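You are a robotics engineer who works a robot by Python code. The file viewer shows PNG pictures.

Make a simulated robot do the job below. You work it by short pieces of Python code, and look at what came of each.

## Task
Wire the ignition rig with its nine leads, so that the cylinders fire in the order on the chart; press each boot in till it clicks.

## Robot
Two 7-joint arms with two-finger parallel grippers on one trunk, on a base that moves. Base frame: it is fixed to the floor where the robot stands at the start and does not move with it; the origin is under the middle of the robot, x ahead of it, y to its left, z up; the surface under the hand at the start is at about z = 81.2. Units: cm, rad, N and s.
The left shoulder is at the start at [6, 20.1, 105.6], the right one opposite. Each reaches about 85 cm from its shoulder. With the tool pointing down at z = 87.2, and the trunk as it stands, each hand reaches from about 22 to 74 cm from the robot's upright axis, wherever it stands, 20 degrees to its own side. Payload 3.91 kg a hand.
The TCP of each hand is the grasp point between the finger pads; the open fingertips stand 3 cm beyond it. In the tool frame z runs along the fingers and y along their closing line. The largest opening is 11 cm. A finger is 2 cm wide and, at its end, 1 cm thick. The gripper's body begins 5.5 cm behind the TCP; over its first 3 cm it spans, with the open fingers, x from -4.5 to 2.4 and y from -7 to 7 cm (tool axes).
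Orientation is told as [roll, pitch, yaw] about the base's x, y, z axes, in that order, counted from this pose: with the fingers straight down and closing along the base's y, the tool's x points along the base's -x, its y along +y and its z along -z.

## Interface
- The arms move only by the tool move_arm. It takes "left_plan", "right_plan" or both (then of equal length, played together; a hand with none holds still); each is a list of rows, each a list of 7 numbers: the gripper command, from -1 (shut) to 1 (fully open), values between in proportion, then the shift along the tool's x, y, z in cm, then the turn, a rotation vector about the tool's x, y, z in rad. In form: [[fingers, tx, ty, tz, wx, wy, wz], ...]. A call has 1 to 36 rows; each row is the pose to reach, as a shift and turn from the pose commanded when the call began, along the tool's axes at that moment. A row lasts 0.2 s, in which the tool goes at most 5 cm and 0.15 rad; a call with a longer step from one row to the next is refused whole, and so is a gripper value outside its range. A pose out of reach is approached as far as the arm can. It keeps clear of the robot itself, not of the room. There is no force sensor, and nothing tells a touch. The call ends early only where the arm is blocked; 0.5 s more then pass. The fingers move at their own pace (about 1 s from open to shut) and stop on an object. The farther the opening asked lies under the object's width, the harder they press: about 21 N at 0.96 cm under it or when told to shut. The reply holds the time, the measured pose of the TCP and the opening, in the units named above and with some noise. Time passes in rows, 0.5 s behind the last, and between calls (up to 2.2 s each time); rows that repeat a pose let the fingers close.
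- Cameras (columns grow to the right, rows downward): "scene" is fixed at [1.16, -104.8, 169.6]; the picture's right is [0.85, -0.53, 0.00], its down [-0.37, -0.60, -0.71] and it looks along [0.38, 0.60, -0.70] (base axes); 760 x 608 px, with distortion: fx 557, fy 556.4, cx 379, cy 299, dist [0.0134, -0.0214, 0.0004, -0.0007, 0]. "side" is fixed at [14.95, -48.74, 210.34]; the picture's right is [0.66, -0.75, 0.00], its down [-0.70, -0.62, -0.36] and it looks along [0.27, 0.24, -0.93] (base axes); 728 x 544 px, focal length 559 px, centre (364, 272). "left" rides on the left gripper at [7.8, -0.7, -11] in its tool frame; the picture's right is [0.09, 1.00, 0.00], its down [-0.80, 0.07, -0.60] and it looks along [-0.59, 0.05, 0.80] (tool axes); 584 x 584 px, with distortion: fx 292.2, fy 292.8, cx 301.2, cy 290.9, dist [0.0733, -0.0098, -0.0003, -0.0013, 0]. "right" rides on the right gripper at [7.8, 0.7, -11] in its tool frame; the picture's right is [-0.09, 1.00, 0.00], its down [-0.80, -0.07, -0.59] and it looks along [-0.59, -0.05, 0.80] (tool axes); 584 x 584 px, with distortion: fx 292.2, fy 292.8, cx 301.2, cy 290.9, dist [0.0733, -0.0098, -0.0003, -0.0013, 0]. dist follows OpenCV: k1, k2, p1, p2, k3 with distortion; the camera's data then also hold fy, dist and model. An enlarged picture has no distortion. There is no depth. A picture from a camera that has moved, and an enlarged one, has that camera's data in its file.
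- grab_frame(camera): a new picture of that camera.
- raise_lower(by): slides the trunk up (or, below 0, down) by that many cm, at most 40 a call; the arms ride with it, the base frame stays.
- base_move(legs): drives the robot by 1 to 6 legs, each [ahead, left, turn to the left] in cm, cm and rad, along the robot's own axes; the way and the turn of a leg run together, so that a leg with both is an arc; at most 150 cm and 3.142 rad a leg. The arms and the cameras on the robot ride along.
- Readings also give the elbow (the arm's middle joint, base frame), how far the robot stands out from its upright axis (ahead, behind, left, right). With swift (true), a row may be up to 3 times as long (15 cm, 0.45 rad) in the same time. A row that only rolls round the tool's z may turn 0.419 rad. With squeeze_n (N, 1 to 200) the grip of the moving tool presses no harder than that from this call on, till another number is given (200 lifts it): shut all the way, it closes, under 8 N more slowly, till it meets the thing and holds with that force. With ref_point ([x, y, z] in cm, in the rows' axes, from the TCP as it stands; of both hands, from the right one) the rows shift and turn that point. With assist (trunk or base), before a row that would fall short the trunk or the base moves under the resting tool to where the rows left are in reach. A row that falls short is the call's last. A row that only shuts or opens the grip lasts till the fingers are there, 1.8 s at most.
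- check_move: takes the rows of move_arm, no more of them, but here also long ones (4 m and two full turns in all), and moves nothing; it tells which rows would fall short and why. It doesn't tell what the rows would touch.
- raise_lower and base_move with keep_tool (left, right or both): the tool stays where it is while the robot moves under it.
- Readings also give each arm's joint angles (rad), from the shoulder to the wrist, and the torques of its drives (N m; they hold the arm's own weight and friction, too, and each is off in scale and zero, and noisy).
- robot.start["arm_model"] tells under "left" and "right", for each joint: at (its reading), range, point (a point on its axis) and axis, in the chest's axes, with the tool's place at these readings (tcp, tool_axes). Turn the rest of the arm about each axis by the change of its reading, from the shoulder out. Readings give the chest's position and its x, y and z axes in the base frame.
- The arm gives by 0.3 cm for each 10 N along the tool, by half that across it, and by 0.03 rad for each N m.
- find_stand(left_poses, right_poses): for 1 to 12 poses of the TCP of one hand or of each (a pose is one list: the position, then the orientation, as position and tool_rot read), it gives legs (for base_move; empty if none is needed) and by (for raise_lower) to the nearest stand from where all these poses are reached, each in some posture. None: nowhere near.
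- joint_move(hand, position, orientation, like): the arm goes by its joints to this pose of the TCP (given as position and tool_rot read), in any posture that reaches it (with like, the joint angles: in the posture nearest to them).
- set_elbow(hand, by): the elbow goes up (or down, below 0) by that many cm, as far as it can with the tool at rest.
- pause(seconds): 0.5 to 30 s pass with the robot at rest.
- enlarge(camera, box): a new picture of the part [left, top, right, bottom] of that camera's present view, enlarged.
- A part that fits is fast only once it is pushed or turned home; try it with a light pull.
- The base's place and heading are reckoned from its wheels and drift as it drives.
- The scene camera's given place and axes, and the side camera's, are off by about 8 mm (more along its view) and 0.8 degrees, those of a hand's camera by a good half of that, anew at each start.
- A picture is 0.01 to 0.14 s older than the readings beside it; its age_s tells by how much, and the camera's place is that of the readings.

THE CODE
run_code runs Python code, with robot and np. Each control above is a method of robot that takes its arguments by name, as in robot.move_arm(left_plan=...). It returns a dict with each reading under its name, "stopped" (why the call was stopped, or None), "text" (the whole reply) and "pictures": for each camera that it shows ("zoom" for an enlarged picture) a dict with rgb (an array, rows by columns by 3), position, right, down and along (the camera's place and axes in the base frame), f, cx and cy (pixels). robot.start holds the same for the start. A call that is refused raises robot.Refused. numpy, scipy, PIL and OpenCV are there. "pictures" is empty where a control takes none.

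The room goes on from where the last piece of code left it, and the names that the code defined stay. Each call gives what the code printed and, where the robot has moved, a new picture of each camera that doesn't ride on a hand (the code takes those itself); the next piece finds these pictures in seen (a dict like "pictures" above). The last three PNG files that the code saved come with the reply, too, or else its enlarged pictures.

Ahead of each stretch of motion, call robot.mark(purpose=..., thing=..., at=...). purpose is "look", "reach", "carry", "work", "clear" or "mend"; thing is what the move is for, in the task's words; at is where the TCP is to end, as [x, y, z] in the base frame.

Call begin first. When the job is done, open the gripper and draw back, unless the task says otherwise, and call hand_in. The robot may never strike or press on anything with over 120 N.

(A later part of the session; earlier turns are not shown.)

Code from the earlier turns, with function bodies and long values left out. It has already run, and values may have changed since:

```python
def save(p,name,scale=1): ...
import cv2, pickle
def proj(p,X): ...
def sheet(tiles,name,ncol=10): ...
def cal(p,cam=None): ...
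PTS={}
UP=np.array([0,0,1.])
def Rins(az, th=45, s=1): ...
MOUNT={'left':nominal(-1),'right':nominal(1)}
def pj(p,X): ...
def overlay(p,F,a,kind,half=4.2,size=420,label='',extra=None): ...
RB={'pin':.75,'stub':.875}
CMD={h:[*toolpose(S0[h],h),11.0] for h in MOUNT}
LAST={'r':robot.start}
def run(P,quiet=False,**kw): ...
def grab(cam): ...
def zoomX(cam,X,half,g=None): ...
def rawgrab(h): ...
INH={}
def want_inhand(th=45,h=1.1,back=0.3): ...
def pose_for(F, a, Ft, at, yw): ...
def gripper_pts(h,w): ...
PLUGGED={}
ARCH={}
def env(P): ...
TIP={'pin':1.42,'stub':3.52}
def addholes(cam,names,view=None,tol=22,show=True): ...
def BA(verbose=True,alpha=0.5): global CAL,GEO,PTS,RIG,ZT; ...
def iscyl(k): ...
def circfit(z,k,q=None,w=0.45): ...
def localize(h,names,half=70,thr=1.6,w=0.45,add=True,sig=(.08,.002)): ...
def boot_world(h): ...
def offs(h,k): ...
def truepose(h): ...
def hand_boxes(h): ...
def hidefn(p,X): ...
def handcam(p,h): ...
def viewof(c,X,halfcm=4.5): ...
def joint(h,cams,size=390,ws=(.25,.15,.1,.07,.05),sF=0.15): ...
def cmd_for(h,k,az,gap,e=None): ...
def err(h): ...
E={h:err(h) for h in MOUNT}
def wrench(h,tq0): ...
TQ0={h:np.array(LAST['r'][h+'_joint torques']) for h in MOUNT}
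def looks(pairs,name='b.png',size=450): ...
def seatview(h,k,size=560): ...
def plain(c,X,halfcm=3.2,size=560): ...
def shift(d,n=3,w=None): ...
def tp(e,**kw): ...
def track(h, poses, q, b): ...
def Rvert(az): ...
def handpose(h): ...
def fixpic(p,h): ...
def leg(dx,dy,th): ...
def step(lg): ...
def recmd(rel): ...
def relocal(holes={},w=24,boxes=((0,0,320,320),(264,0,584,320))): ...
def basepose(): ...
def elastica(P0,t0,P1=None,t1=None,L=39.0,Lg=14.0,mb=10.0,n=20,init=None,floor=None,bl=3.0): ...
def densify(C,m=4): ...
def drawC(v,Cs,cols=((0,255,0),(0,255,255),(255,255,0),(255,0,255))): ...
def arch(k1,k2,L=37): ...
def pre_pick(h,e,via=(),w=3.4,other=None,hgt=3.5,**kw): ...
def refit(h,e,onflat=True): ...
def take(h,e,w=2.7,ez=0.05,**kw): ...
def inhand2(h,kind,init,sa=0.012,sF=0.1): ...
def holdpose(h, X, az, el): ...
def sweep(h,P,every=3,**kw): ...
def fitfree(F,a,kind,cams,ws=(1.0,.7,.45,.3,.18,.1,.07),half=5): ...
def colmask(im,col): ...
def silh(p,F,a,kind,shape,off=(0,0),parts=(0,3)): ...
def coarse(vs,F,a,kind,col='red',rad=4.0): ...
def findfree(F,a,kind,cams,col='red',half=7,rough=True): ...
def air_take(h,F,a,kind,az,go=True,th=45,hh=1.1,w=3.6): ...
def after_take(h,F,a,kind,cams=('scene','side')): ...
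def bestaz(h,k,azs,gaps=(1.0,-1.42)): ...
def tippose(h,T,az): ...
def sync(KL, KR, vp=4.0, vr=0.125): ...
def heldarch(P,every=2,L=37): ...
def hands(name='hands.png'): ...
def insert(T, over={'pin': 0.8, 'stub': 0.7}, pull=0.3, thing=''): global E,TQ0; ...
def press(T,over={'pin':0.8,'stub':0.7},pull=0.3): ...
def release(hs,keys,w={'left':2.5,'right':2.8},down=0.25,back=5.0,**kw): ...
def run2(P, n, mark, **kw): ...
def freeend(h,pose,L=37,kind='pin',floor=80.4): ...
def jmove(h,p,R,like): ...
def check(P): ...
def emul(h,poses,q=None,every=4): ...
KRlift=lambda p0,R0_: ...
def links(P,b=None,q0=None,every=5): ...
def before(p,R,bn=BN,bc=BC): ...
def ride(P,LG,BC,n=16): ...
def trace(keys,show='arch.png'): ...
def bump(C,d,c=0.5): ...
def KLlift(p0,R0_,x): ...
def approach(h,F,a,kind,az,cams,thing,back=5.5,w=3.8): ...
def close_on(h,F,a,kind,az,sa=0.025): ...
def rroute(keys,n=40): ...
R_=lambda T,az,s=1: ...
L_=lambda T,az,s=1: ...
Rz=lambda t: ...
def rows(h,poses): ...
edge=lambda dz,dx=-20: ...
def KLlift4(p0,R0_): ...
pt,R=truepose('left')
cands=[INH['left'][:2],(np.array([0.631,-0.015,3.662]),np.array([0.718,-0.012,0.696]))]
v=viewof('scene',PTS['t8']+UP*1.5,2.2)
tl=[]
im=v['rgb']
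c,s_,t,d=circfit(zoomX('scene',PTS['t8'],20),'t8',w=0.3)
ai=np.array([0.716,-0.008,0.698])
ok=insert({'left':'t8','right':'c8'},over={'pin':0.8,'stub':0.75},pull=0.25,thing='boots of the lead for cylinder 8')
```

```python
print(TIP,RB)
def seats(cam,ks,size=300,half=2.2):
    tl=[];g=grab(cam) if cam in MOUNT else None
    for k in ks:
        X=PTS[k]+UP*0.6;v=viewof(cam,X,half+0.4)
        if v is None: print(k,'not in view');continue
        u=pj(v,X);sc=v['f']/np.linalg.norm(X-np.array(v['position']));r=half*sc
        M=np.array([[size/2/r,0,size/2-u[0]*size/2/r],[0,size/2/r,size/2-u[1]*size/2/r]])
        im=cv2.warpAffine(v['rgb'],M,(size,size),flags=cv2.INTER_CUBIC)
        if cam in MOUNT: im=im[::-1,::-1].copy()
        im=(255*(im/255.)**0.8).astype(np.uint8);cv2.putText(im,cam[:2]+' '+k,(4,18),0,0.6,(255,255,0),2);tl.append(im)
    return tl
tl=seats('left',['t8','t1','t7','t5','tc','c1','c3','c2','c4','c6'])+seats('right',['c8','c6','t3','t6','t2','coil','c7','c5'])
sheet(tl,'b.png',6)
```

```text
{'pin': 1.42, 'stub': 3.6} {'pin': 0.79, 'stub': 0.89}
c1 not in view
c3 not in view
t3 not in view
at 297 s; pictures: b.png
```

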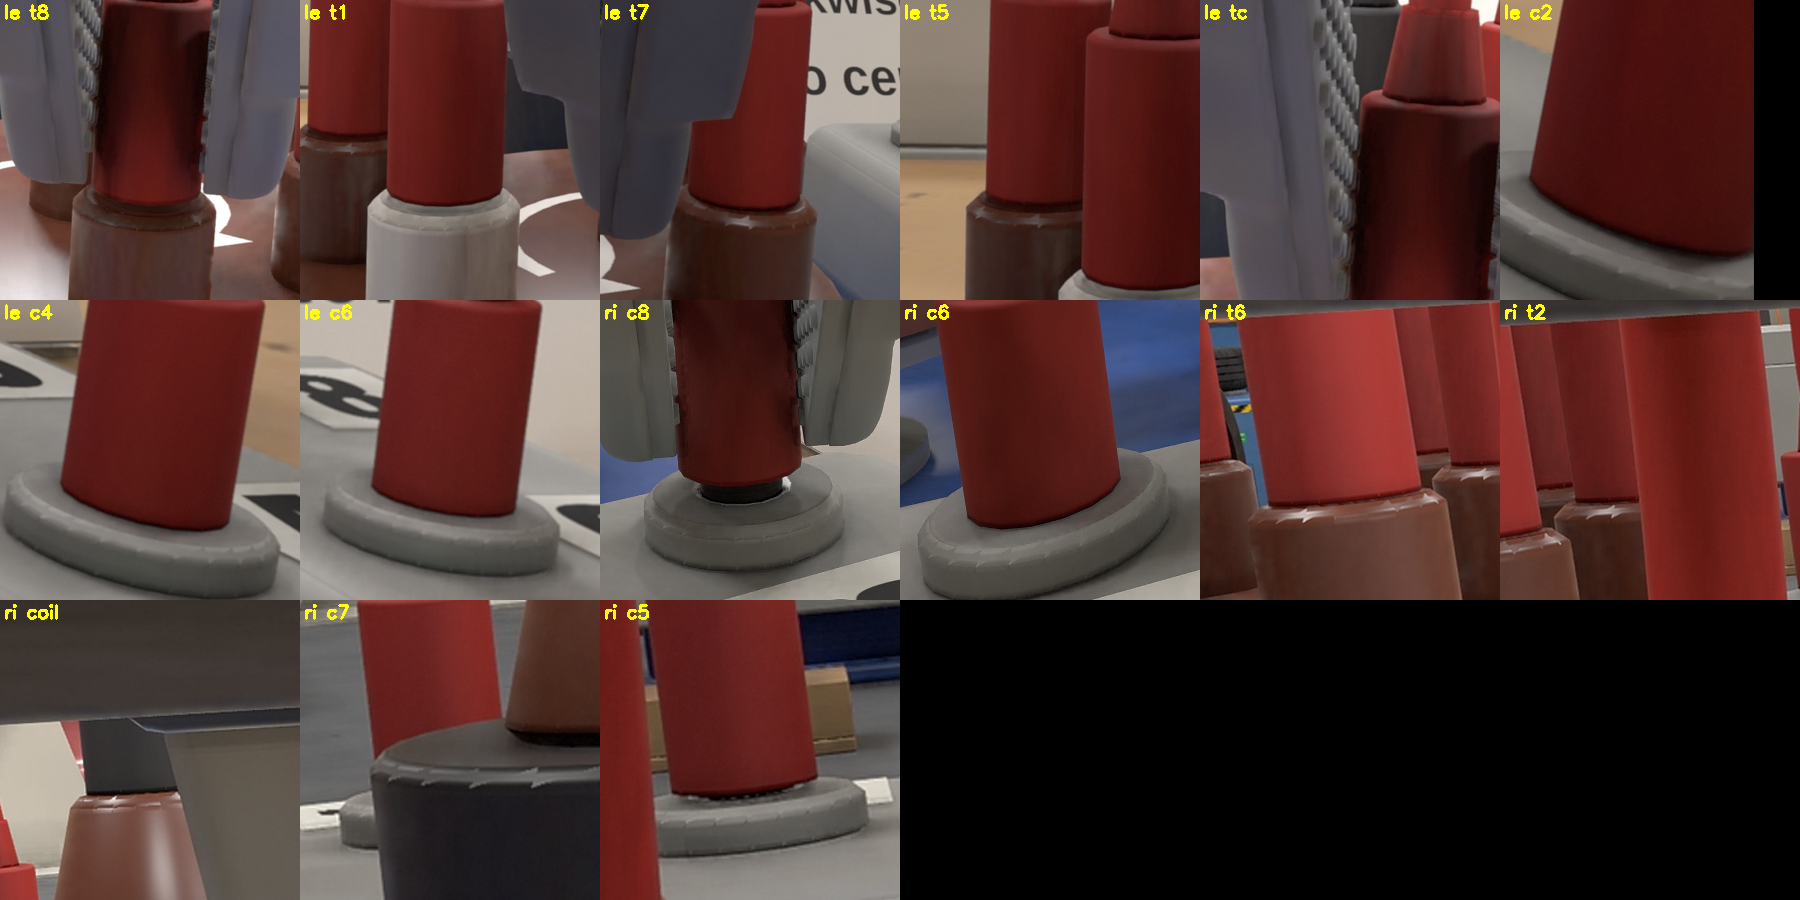

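```python
r=LAST['r'];print({k:r[k] for k in r if 'chest' in k or 'torq' in k or 'position' in k});print(TQ0,E);print({h:err(h)[0] for h in MOUNT})
BOX={}
for h,k in(('left','t8'),('right','c8')):
    g=handcam(rawgrab(h),h);u=proj(g,PTS[k]+UP*1.0)[0];BOX[h]=[int(u[0]-50),int(u[1]-50),int(u[0]+50),int(u[1]+50)]
print(BOX)
def shot(h): return robot.enlarge(camera=h,box=BOX[h])['pictures']['zoom']
S0={h:shot(h) for h in MOUNT};print(S0['left']['rgb'].shape,S0['left']['f'])
save(np.hstack([S0[h]['rgb'][::-1,::-1] for h in('left','right')]),'b.png')
```

```text
{'left_position': [37.42, -19.71, 93.69], 'left_joint torques': [-2.9, -10.36, -0.35, -4.17, -0.54, 0.54, 0.1], 'right_position': [59.24, -37.91, 90.52], 'right_joint torques': [-6.73, -26.71, 2.04, -8.18, 2.96, -0.93, 0.11], 'chest position': [5.02, 0.23, 108.63], 'chest axes': [[0.8709, -0.4915, -0.0029], [0.4915, 0.8709, 0.0005], [0.0023, -0.0019, 1.0]]}
{'left': array([-1.91, -9.98, -0.4 , -2.81, -0.37,  0.6 ,  0.05]), 'right': array([ -5.58, -22.24,   0.93,  -5.69,   1.15,  -0.15,   0.02])} {'left': (array([-0.047,  0.008,  0.303]), array([[ 1.   , -0.002, -0.009],
       [ 0.002,  1.   ,  0.   ],
       [ 0.009, -0.   ,  1.   ]])), 'right': (array([-0.151, -0.082,  0.093]), array([[ 1.   , -0.002,  0.003],
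       [ 0.002,  1.   ,  0.001],
       [-0.003, -0.001,  1.   ]]))}
{'left': array([-0.038,  0.01 ,  0.344]), 'right': array([-0.293,  0.016, -0.038])}
{'left': [252, 202, 352, 302], 'right': [246, 191, 346, 291]}
(584, 584, 3) 1710.8
at 297 s; pictures: b.png
```

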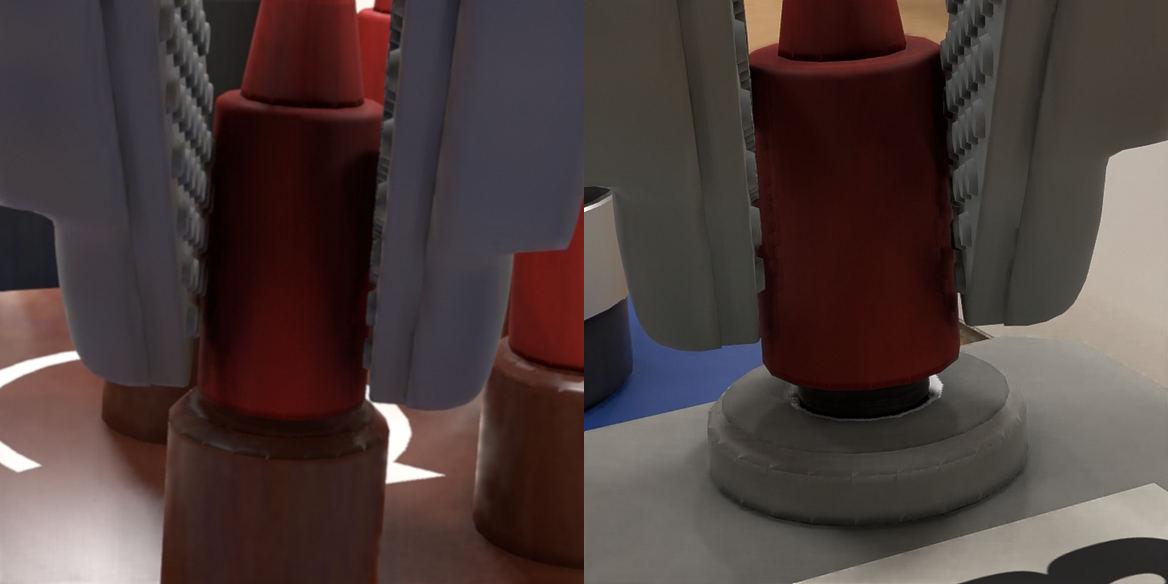

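```python
def gray(s): return cv2.GaussianBlur(s['rgb'][::-1,::-1].astype(np.float32),(0,0),1.0)
G0={h:gray(S0[h]) for h in MOUNT}
PATCH={'left':{'boot':(215,60,380,135),'sock':(150,430,400,490),'finger':(40,180,190,400)},'right':{'boot':(160,25,370,100),'sock':(110,440,460,545),'finger':(20,160,170,365)}}
def match(h,g,name):
    x0,y0,x1,y1=PATCH[h][name];T=G0[h][y0:y1,x0:x1];gp=cv2.copyMakeBorder(g,60,60,60,60,cv2.BORDER_REPLICATE)
    S=cv2.matchTemplate(gp[:, max(0,x0+30):x1+90],T,cv2.TM_CCOEFF_NORMED);_,mx,_,(i,j)=cv2.minMaxLoc(S)
    dj=0 if j in(0,S.shape[0]-1) else 0.5*(S[j-1,i]-S[j+1,i])/(S[j-1,i]-2*S[j,i]+S[j+1,i])
    return np.array([i-30,j+dj-60-y0]),mx
LOG=[];HOLE={'left':'t8','right':'c8'};Z0={h:CMD[h][0][2] for h in MOUNT};SH=[]
def logit(tag=''):
    row={};ims=[]
    for h in('left','right'):
        s=shot(h);g=gray(s);(b,m1),(k,m2)=match(h,g,'boot'),match(h,g,'sock');sc=1710.8/np.linalg.norm(PTS[HOLE[h]]-np.array(s['position']))*0.96
        f=wrench(h,TQ0[h]);dt=np.array(LAST['r'][h+'_joint torques'])-TQ0[h]
        row[h]=(CMD[h][0][2]-Z0[h],(k[1]-b[1])/sc,f[2]);ims.append(s['rgb'][::-1,::-1][230:530,130:470])
        print('%s %5s cmd %+.2f  rise %+.3f (boot in hand %+.3f, q %.2f %.2f) z %.2f F %s dt %s'%(tag,h,row[h][0],row[h][1],-b[1]/sc,m1,m2,handpose(h)[0][2],f.round(1),dt.round(2)))
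    LOG.append(row);SH.append(np.vstack(ims))
logit('now')
LAST['r']=robot.pause(seconds=1.0);logit('+1s')
save(np.hstack(SH),'b.png')
```

```text
now  left cmd +0.00  rise +0.000 (boot in hand -0.000, q 1.00 1.00) z 93.69 F [-0.1  1.5 -1.4] dt [-0.99 -0.38  0.05 -1.36 -0.17 -0.06  0.05]
now right cmd +0.00  rise +0.000 (boot in hand +0.000, q 1.00 1.00) z 90.58 F [ 0.8 -0.7 -9.6] dt [-1.15 -4.47  1.11 -2.49  1.81 -0.78  0.09]
+1s  left cmd +0.00  rise +0.007 (boot in hand -0.000, q 1.00 1.00) z 93.66 F [0.2 1.7 1.2] dt [-0.37  0.03  0.57 -0.4  -0.06 -0.5   0.02]
+1s right cmd +0.00  rise -0.001 (boot in hand -0.000, q 1.00 1.00) z 90.58 F [ 0.6 -0.7 -8.7] dt [-0.97 -4.1   1.15 -2.13  1.66 -0.67  0.06]
at 298 s; pictures: scene, side, b.png
```

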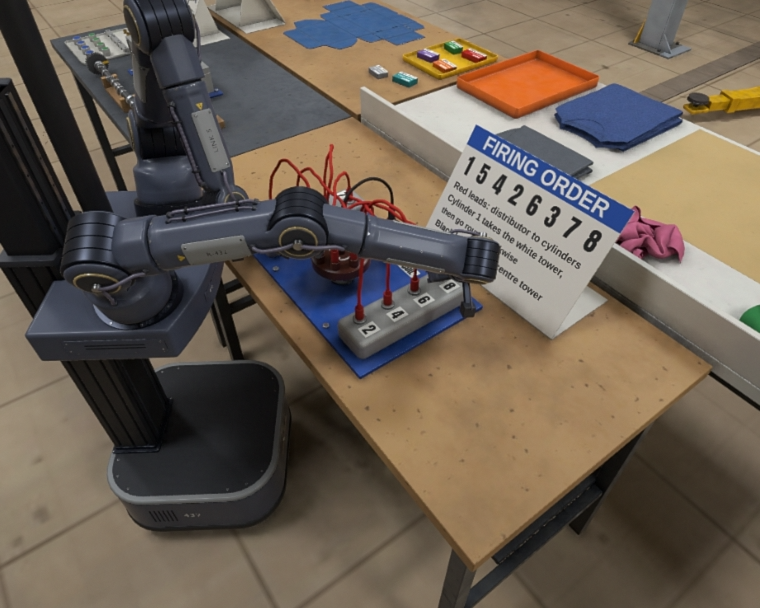

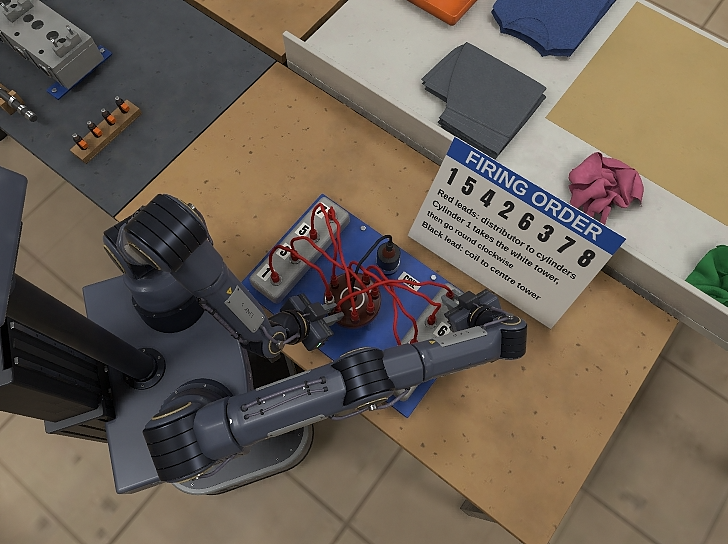

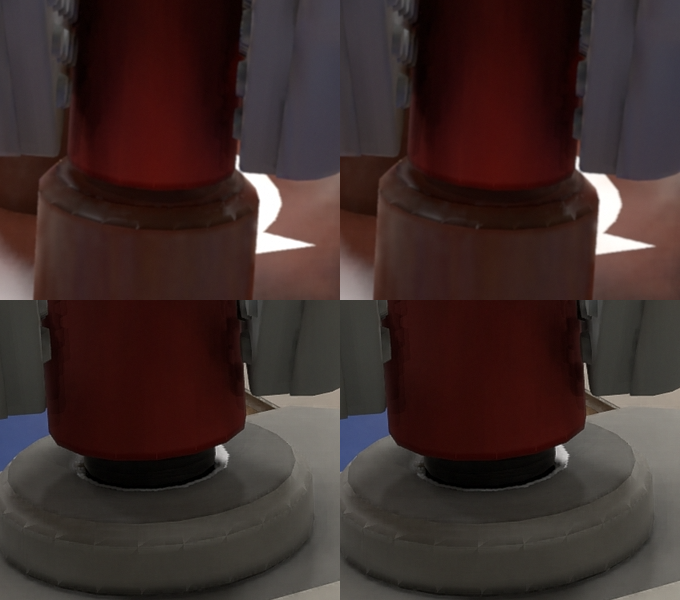

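```python
robot.mark(purpose='mend',thing='boots of the lead for cylinder 8',at=list(map(float,CMD['right'][0]-UP*1.2)))
SH=[]
for i,(dl,dr) in enumerate([(.12,.2),(.12,.2),(.15,.2),(.2,.25)]):
    run(shift({'right':-UP*dr,'left':-UP*dl},n=1),quiet=True);logit('dn%d'%i)
    if max(LOG[-1][h][2] for h in MOUNT)>30: break
save(np.hstack(SH),'b.png')
```

```text
dn0  left cmd -0.12  rise +0.011 (boot in hand +0.000, q 1.00 1.00) z 93.67 F [-0.1  2.   4.2] dt [-0.52  1.3   0.58 -0.23  0.12 -0.93  0.06]
dn0 right cmd -0.20  rise -0.000 (boot in hand -0.000, q 1.00 1.00) z 90.57 F [ 0.9 -1.4 -4.1] dt [-0.45 -1.15  0.86 -1.21  1.06 -0.5  -0.02]
dn1  left cmd -0.24  rise +0.027 (boot in hand +0.000, q 1.00 0.99) z 93.70 F [0.8 2.4 6.6] dt [-0.42  2.02  1.24  0.56  0.28 -1.44  0.03]
dn1 right cmd -0.40  rise -0.007 (boot in hand -0.000, q 1.00 1.00) z 90.61 F [ 1.6 -0.6  2.8] dt [ 0.62  2.45 -0.14  0.72 -0.34 -0.24  0.  ]
dn2  left cmd -0.39  rise -0.035 (boot in hand +0.000, q 1.00 0.99) z 93.54 F [ 0.5  2.5 10.2] dt [ 0.45  2.71  1.59  0.69  0.54 -1.96 -0.05]
dn2 right cmd -0.60  rise -0.019 (boot in hand -0.001, q 1.00 1.00) z 90.62 F [1.5 0.1 7.2] dt [ 1.17  4.67 -0.59  1.36 -1.3   0.03  0.07]
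dn3  left cmd -0.59  rise -0.033 (boot in hand +0.001, q 1.00 0.99) z 93.54 F [ 0.7  1.4 14.7] dt [ 0.96  4.56  1.59  2.46  0.87 -2.43  0.  ]
dn3 right cmd -0.85  rise -0.036 (boot in hand -0.000, q 1.00 0.99) z 90.49 F [ 1.6  0.5 12.6] dt [ 2.08  7.51 -1.43  2.59 -2.3   0.33 -0.02]
at 299 s; pictures: scene, side, b.png
```

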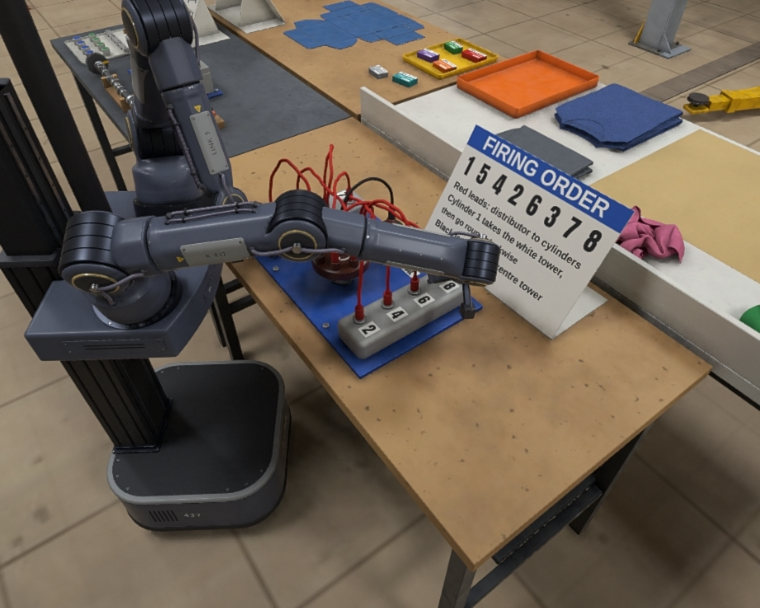

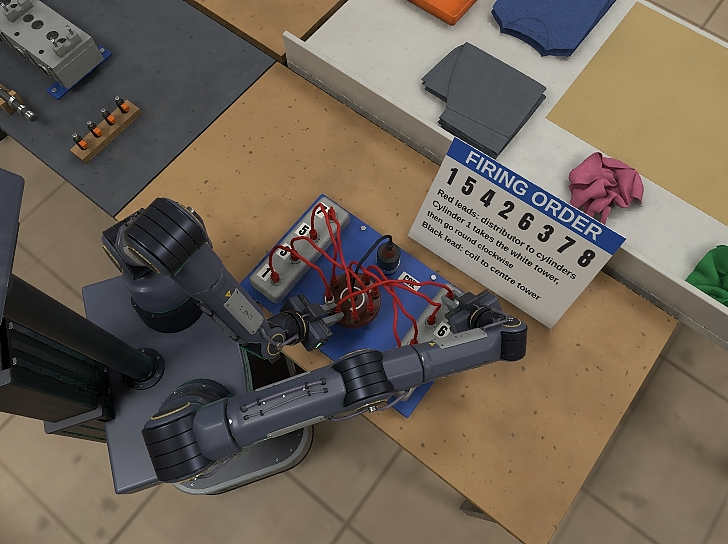

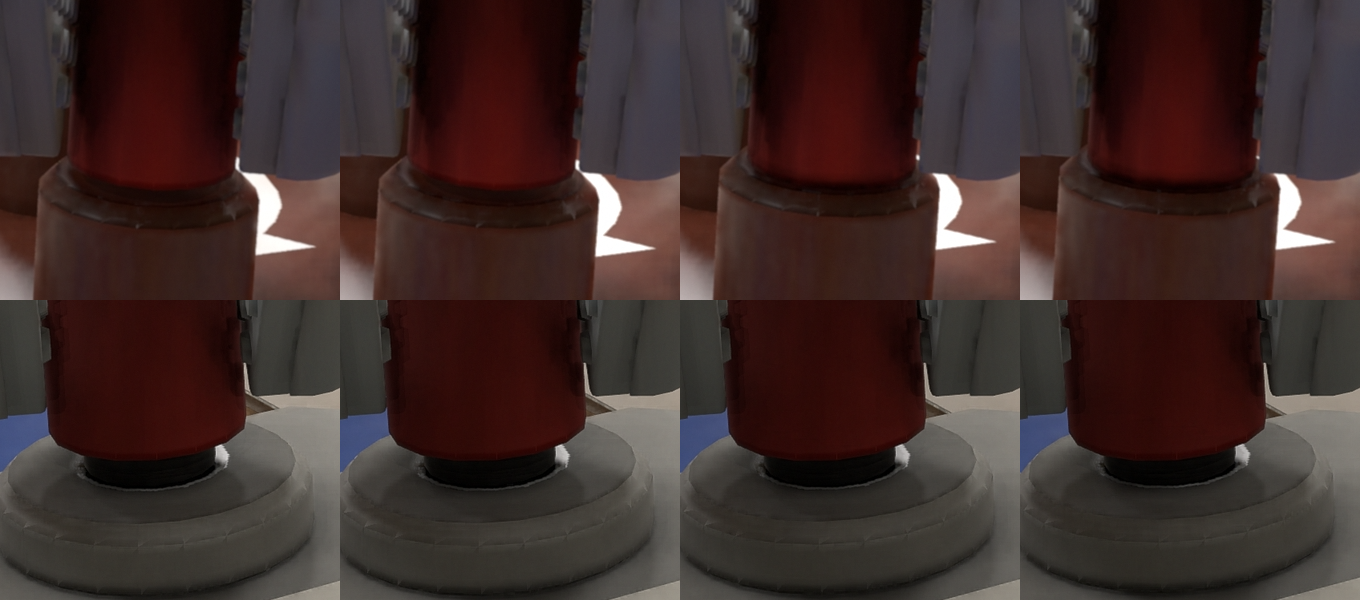

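```python
PATCH['left']['sock']=(175,425,385,485)
SH=[]
for i in range(5):
    d={h:-UP*(0.25 if LOG[-1][h][2]<31 else 0) for h in MOUNT}
    if not any(v[2] for v in d.values()): break
    run(shift(d,n=1),quiet=True);logit('dn%d'%(i+4))
save(np.hstack(SH),'b.png')
```

```text
dn4  left cmd -0.84  rise -0.138 (boot in hand +0.002, q 0.99 0.96) z 93.53 F [ 1.9  2.  18.9] dt [ 1.49  5.58  2.6   3.28  1.23 -3.29 -0.05]
dn4 right cmd -1.10  rise -0.307 (boot in hand +0.000, q 1.00 0.97) z 90.30 F [ 1.4 -0.7 12.4] dt [ 1.33  7.58 -1.26  2.77 -2.04  0.35  0.04]
dn5  left cmd -1.09  rise -0.136 (boot in hand +0.012, q 0.99 0.96) z 93.58 F [ 0.3  2.2 27.2] dt [ 2.24  8.22  2.77  4.37  1.53 -4.42  0.02]
dn5 right cmd -1.35  rise -0.400 (boot in hand +0.000, q 0.99 0.97) z 90.19 F [ 1.9  0.3 14.8] dt [ 2.13  8.79 -1.8   3.25 -2.69  0.39  0.02]
dn6  left cmd -1.34  rise -0.135 (boot in hand +0.027, q 0.98 0.95) z 93.54 F [ 0.8  3.2 31.3] dt [ 2.56  9.22  3.69  4.85  1.75 -5.32  0.  ]
dn6 right cmd -1.60  rise -0.406 (boot in hand +0.001, q 0.99 0.96) z 90.19 F [ 1.9 -1.1 20.1] dt [ 2.31 12.13 -2.43  4.68 -3.25  0.65  0.03]
dn7  left cmd -1.34  rise -0.135 (boot in hand +0.033, q 0.97 0.95) z 93.52 F [ 0.4  2.9 32.3] dt [ 3.21  9.35  3.92  4.98  1.8  -5.38 -0.03]
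dn7 right cmd -1.85  rise -0.408 (boot in hand +0.001, q 0.99 0.96) z 90.17 F [ 1.8  0.  23.9] dt [ 3.26 13.93 -2.71  5.08 -4.21  0.91 -0.04]
dn8  left cmd -1.34  rise -0.134 (boot in hand +0.034, q 0.97 0.95) z 93.52 F [ 2.1  2.6 30.5] dt [ 2.64  9.21  3.95  4.95  1.93 -5.22 -0.02]
dn8 right cmd -2.10  rise -0.408 (boot in hand +0.006, q 0.99 0.96) z 90.21 F [ 1.7  0.4 29.6] dt [ 3.96 16.79 -3.12  6.28 -5.37  1.26 -0.07]
at 302 s; pictures: scene, side, b.png
```

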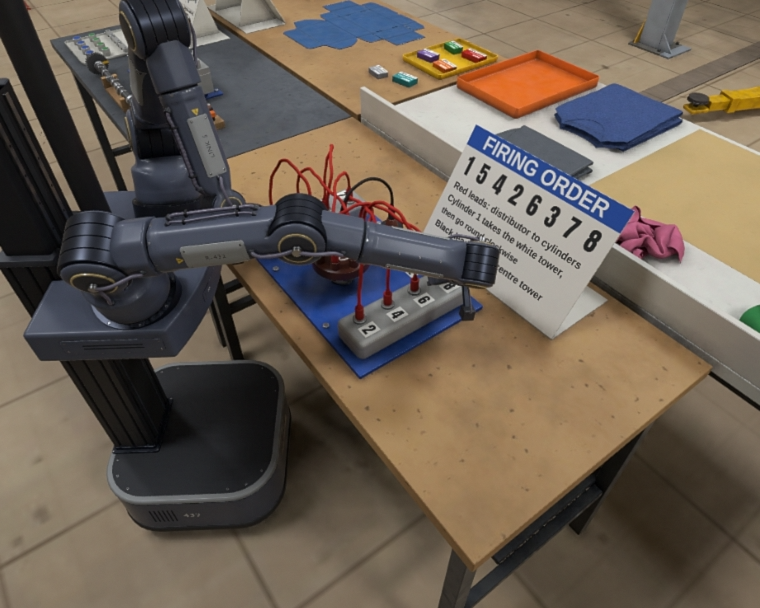

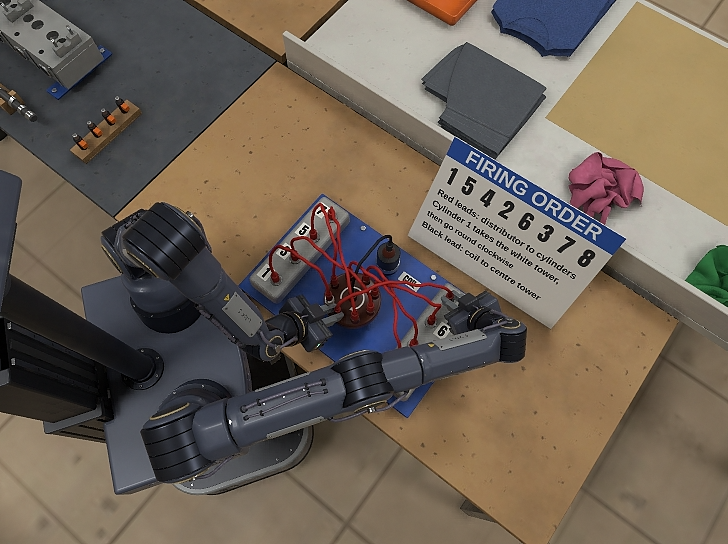

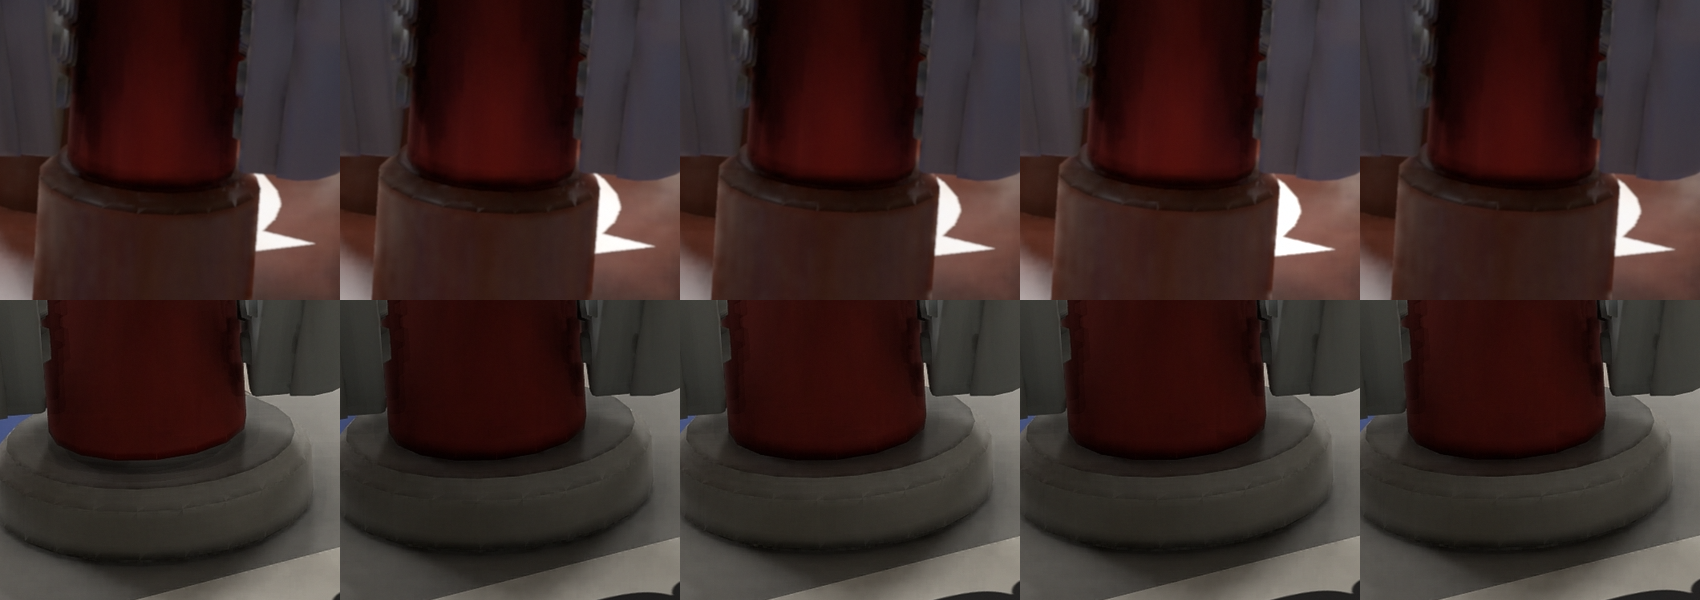

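```python
robot.mark(purpose='work',thing='boots of the lead for cylinder 8',at=list(map(float,CMD['right'][0]+UP*1.7)))
def goz(z,n=2): run(shift({h:UP*(Z0[h]+z[h]-CMD[h][0][2]) for h in z},n=n),quiet=True)
SH=[];z={'left':0.0,'right':-0.5};goz(z,3);logit('up0');home={'left':-0.135,'right':-0.407}
for i in range(4):
    mv=[h for h in MOUNT if LOG[-1][h][1]-home[h]<0.06 and LOG[-1][h][2]>-17]
    if not mv: break
    for h in mv: z[h]+=0.17
    goz(z,1);logit('up%d'%(i+1))
save(np.hstack(SH),'b.png')
```

```text
up0  left cmd +0.00  rise -0.065 (boot in hand +0.033, q 0.98 0.96) z 93.64 F [ 0.  -0.7 -2.4] dt [ 0.03 -0.79 -0.4  -0.11 -0.09  0.45  0.03]
up0 right cmd -0.50  rise -0.380 (boot in hand +0.007, q 1.00 0.97) z 90.24 F [ 1.2  2.1 -1.3] dt [ 0.22 -1.09 -0.46 -0.04 -0.34 -0.3   0.02]
up1  left cmd +0.00  rise -0.063 (boot in hand +0.033, q 0.98 0.96) z 93.64 F [ 2.8 -1.6 -5.7] dt [-0.55 -1.57 -0.54  0.17  0.13  0.79  0.02]
up1 right cmd -0.33  rise -0.376 (boot in hand +0.007, q 1.00 0.97) z 90.23 F [ 1.3  2.2 -6.2] dt [-0.53 -3.75  0.02 -1.19  0.47 -0.62  0.08]
up2  left cmd +0.00  rise -0.063 (boot in hand +0.034, q 0.98 0.96) z 93.64 F [ 1.  -1.4 -4.1] dt [-0.21 -0.95 -0.48 -0.06 -0.01  0.73  0.03]
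up2 right cmd -0.16  rise -0.226 (boot in hand +0.007, q 1.00 0.99) z 90.38 F [  0.8   1.  -10.5] dt [-0.91 -5.68  0.78 -2.22  1.57 -0.78  0.08]
at 304 s; pictures: scene, side, b.png
```

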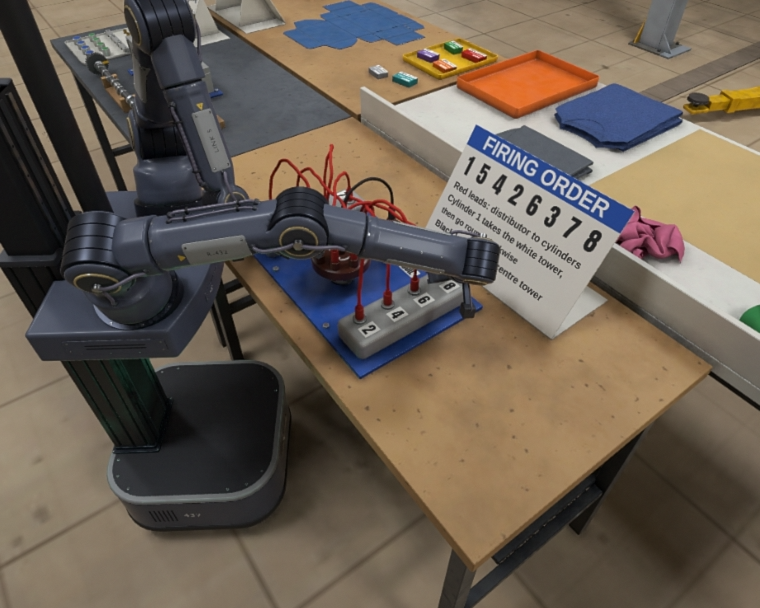

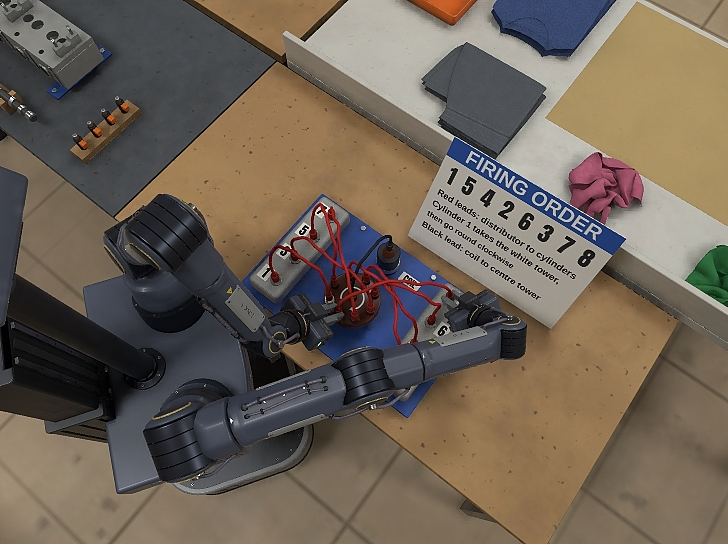

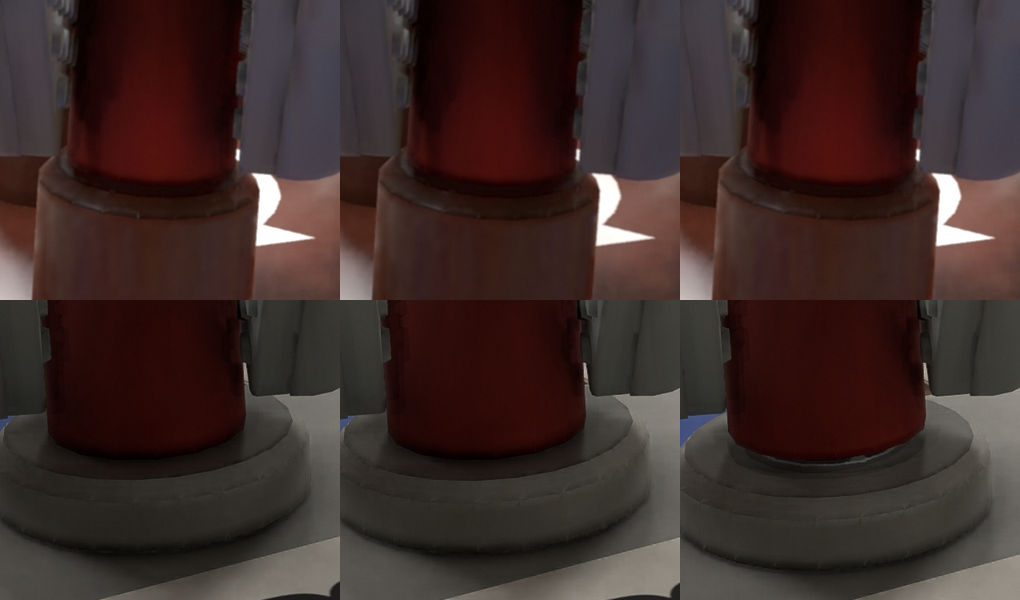

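```python
robot.mark(purpose='mend',thing='boots of the lead for cylinder 8',at=list(map(float,CMD['right'][0]-UP*1.4)))
SH=[];goz({'left':-0.85,'right':-1.6},4);logit('press')
goz({'left':-0.33,'right':-0.85},3);logit('unload')
save(np.hstack(SH),'a.png')
tl=seats('left',['t8','t1','t7','t5','c4','c6'],size=480,half=1.5)+seats('right',['c8','c6','t6','t2','coil','c5'],size=480,half=1.5)
sheet(tl,'b.png',4)
```

```text
press  left cmd -0.85  rise -0.112 (boot in hand +0.034, q 0.98 0.96) z 93.57 F [-0.3  2.  19.6] dt [ 2.12  5.51  2.3   2.46  1.1  -3.2  -0.05]
press right cmd -1.60  rise -0.398 (boot in hand +0.008, q 0.99 0.97) z 90.23 F [ 1.  -0.  16.3] dt [ 2.09  9.31 -1.92  3.63 -2.85  0.7   0.01]
unload  left cmd -0.33  rise -0.098 (boot in hand +0.033, q 0.98 0.96) z 93.56 F [0.7 1.5 5.8] dt [ 0.8   0.83  1.14  0.7   0.34 -1.22 -0.03]
unload right cmd -0.85  rise -0.397 (boot in hand +0.007, q 0.99 0.96) z 90.27 F [-0.2  1.5  3.1] dt [ 0.46  1.17 -0.97  0.45 -0.91  0.25  0.02]
at 305 s; pictures: scene, side, a.png, b.png
```

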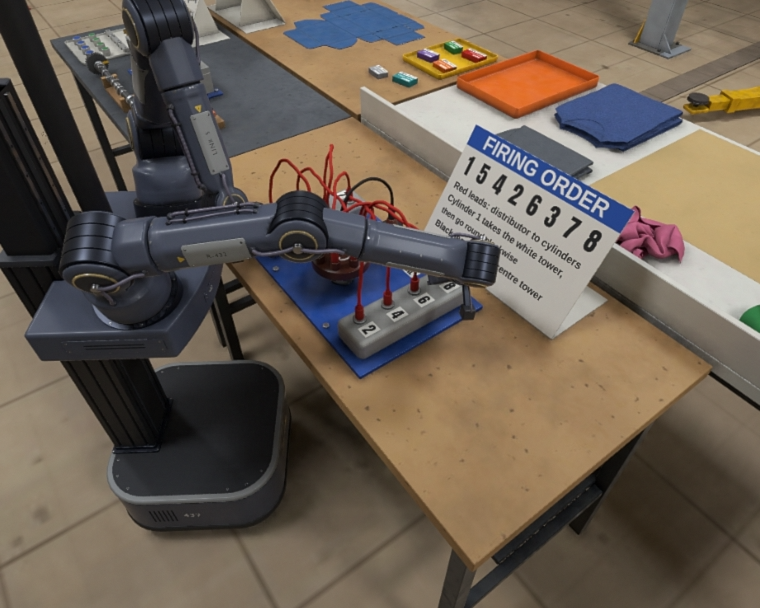

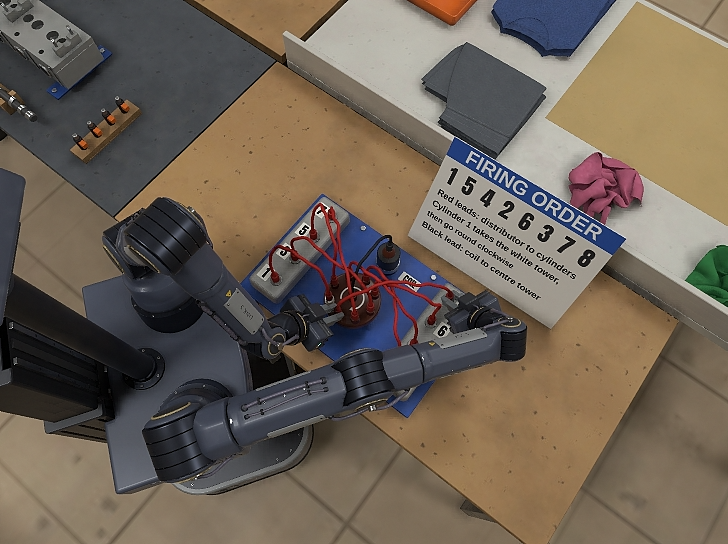

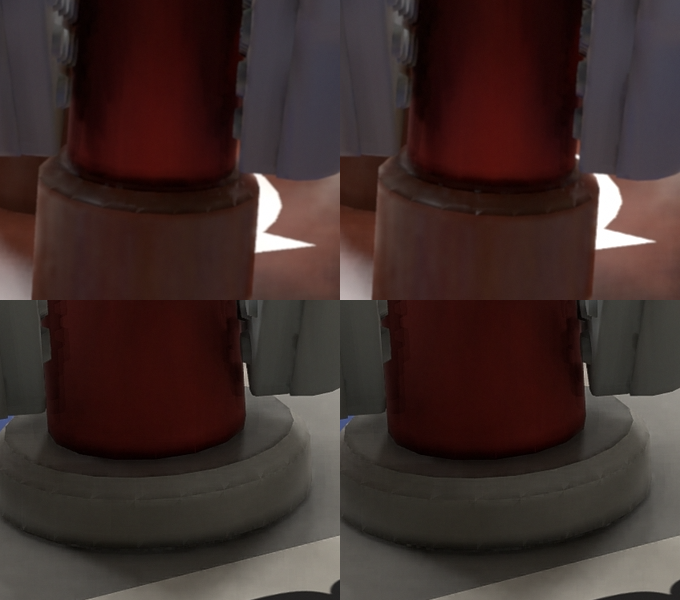

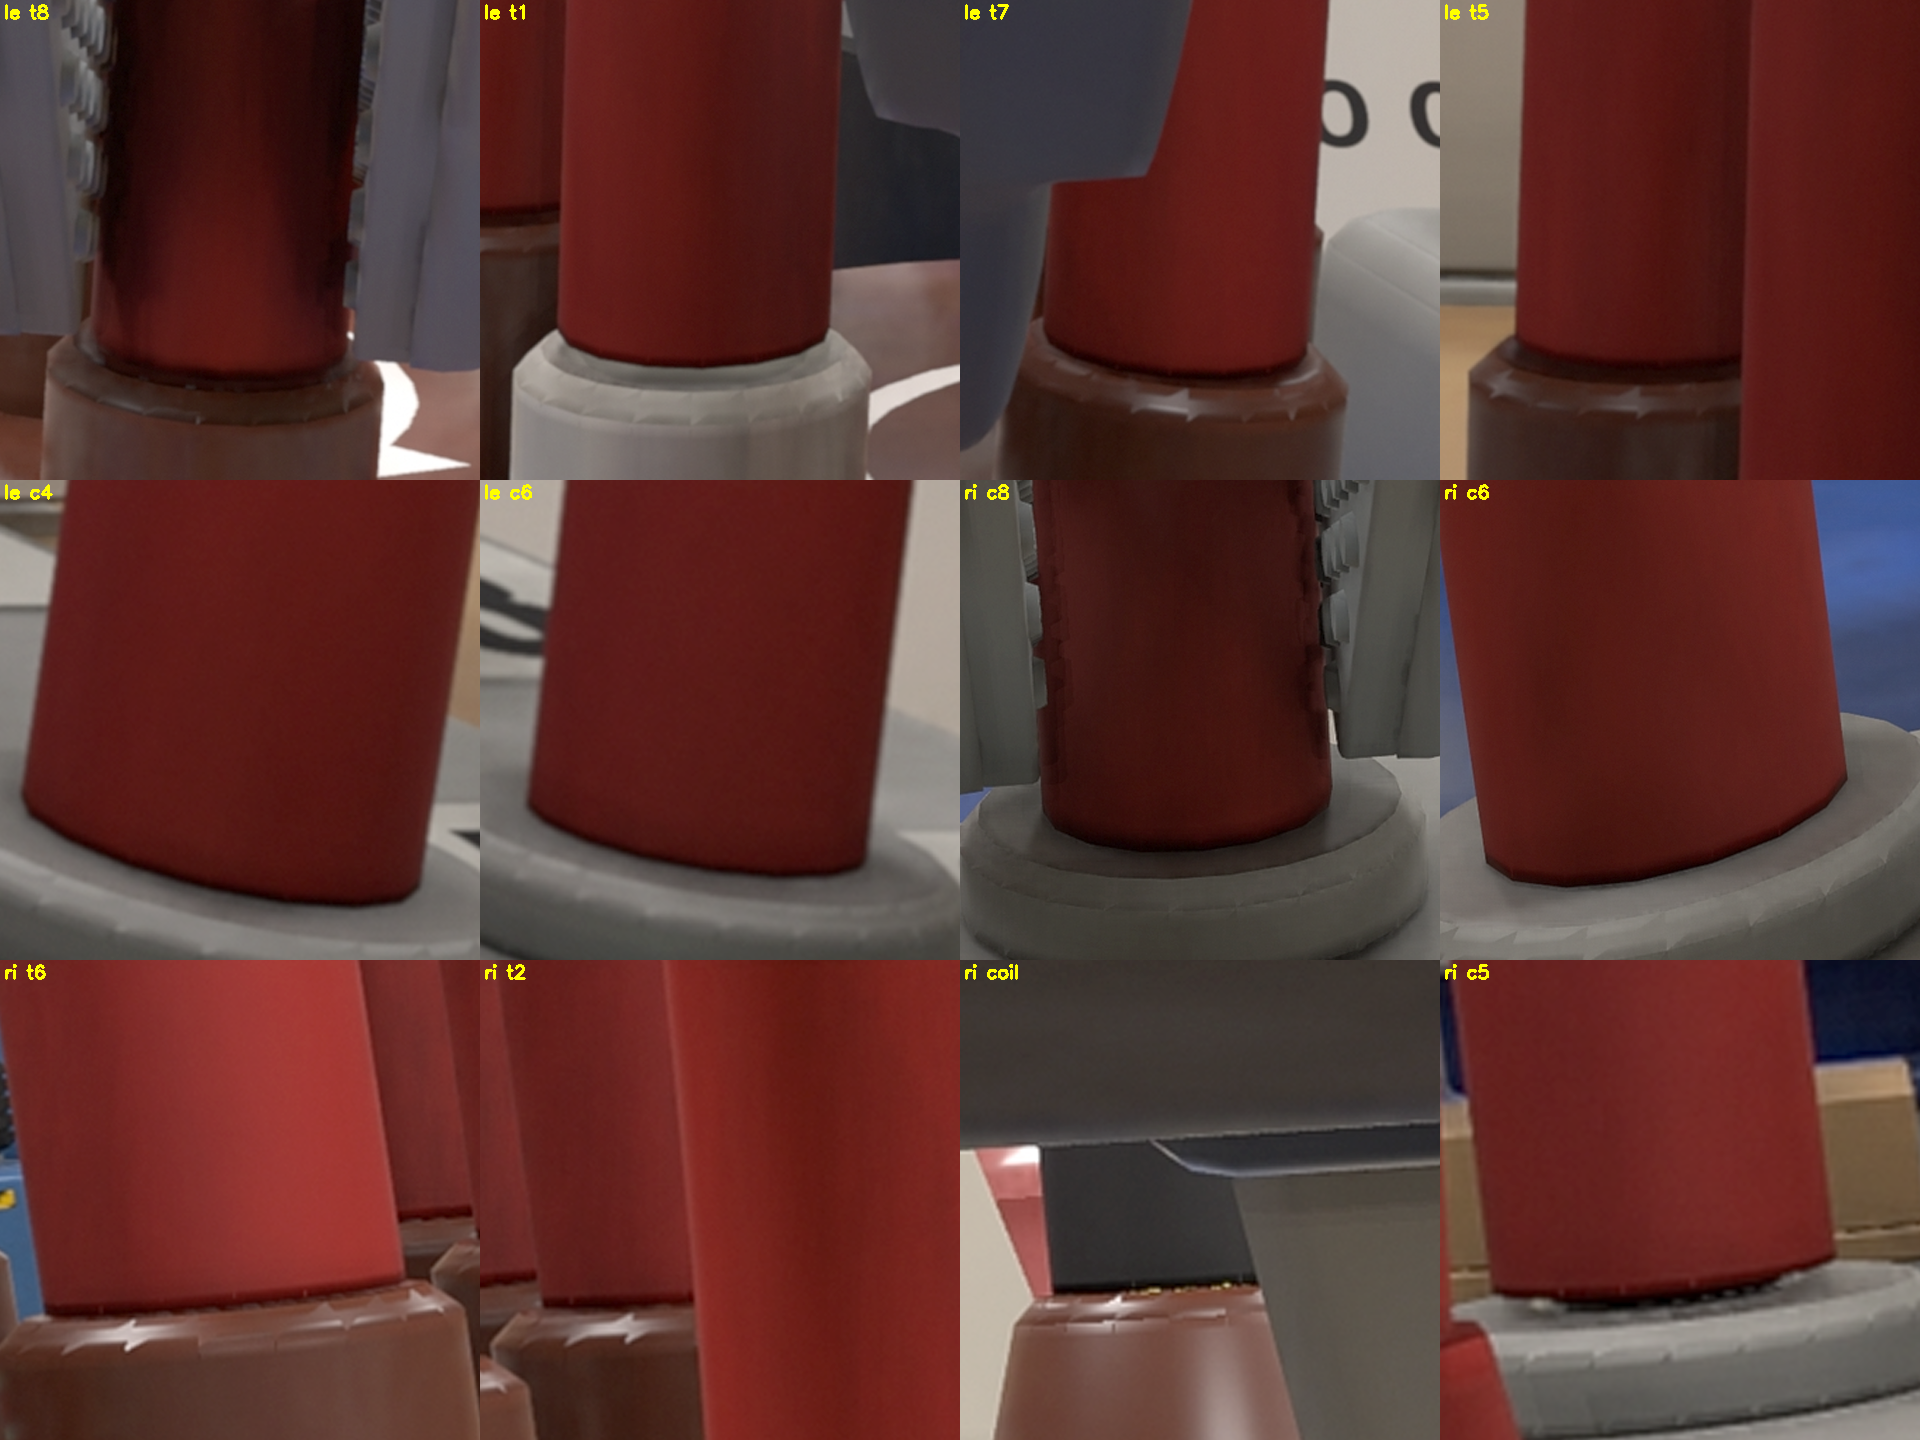

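```python
def grip_pose(k,az,gap=0.1,back=0.35): return pose_for(PTS[k]+UP*gap,-UP,*want_inhand(h=1.0,back=back),Rins(az)[:,1])
for az in(-30,-20,-12,-5,0,8,15):
    p,R=grip_pose('t1',az);out={}
    for s_ in (0,1.5,3,4.5):
        for part,X in gripper_pts('left',2.5).items():
            for ob,d in env(p-R[:,2]*s_+X@R.T).items():
                if d.min()<min(2.5,out.get(part+'/'+ob,9)) and not(part=='finger' and ob in('towers','cap','boot t1','cable 1')): out[part+'/'+ob]=round(float(d.min()),1)
    print(az,out)
def viewall(name='b.png'):
    V=[cal(zoomX('scene',[47,-20,96],90)),cal(zoomX('side',[47,-20,96],90))]
    save(np.hstack([drawC(v,[ARCH[k][::3] for k in ARCH])[:544] for v in V]),name)
viewall();hands()
```

```text
-30 {'finger/boot t5': 0.7, 'finger/boot t8': 0.6, 'finger/cable 5': 2.1, 'finger/cable 8': 1.3, 'body/cable 1': 1.8}
-20 {'finger/boot t5': 1.0, 'finger/boot t8': 0.4, 'finger/cable 5': 2.3, 'finger/cable 8': 1.0, 'body/cable 1': 2.1}
-12 {'finger/boot t5': 1.2, 'finger/boot t8': 0.3, 'finger/cable 8': 0.9, 'body/cable 1': 2.3}
-5 {'finger/boot tc': 2.4, 'finger/boot t5': 1.5, 'finger/boot t8': 0.2, 'finger/cable 8': 0.8, 'body/cable 1': 2.5}
0 {'finger/boot tc': 2.2, 'finger/boot t5': 1.7, 'finger/boot t8': 0.2, 'finger/cable 8': 0.7}
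8 {'finger/boot tc': 2.0, 'finger/boot t5': 1.9, 'finger/boot t8': -0.1, 'finger/cable 8': 0.5}
15 {'finger/boot tc': 1.9, 'finger/boot t5': 2.0, 'finger/boot t8': -0.3, 'finger/cable 8': 0.2}
Traceback (most recent call last):
  File "code157", line 12, in <module>
    viewall();hands()
    ~~~~~~~^^
  File "code157", line 10, in viewall
    V=[cal(zoomX('scene',[47,-20,96],90)),cal(zoomX('side',[47,-20,96],90))]
           ~~~~~^^^^^^^^^^^^^^^^^^^^^^^^
  File "code22", line 12, in zoomX
    g=g or (grab(cam) if cam in MOUNT else dict(S0[cam],cam=cam))
                                                ~~^^^^^
KeyError: 'scene'
at 305 s; pictures: none, as the robot has not moved
```

```python
S0=robot.start['pictures'];print(S0.keys())
import types,dis
mine={'BOX','G0','LOG','Z0','SH','HOLE','PATCH','match','gray','shot','home','z','V','R0','Rr','c','G','x','P1','P2','P3','P4','Q1','Q2','Q3','Q4','ph','Rh','pe','pl','Ls','Rs','edge','ys','b0','Rz','S0','RW','WR','r','d','t','v','q','p','R','F','a','k','h','pt','ai','im','rw','mv','Fm','am','Fh','ah','Ch','Fp','ap','R_','L_','KL','KR','Q','P','tl','t2','a0','E'}
def gl(co):
    s={i.argval for i in dis.get_instructions(co) if i.opname=='LOAD_GLOBAL'}
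    for c_ in co.co_consts:
        if isinstance(c_,types.CodeType): s|=gl(c_)
    return s
for n_,f_ in list(globals().items()):
    if isinstance(f_,types.FunctionType) and f_.__globals__ is globals():
        u_=gl(f_.__code__)&mine
        if u_: print(n_,u_)
viewall();hands()
```

```text
dict_keys(['scene', 'right', 'left', 'side'])
fromzoom {'S0'}
mosaic {'S0'}
zoomX {'S0'}
addholes {'S0'}
insert {'E'}
press {'E'}
edge {'ys', 'c', 'Rr'}
shot {'BOX'}
match {'PATCH', 'G0'}
logit {'gray', 'shot', 'Z0', 'HOLE', 'LOG', 'SH', 'match'}
goz {'Z0'}
at 305 s; pictures: b.png, hands.png
```

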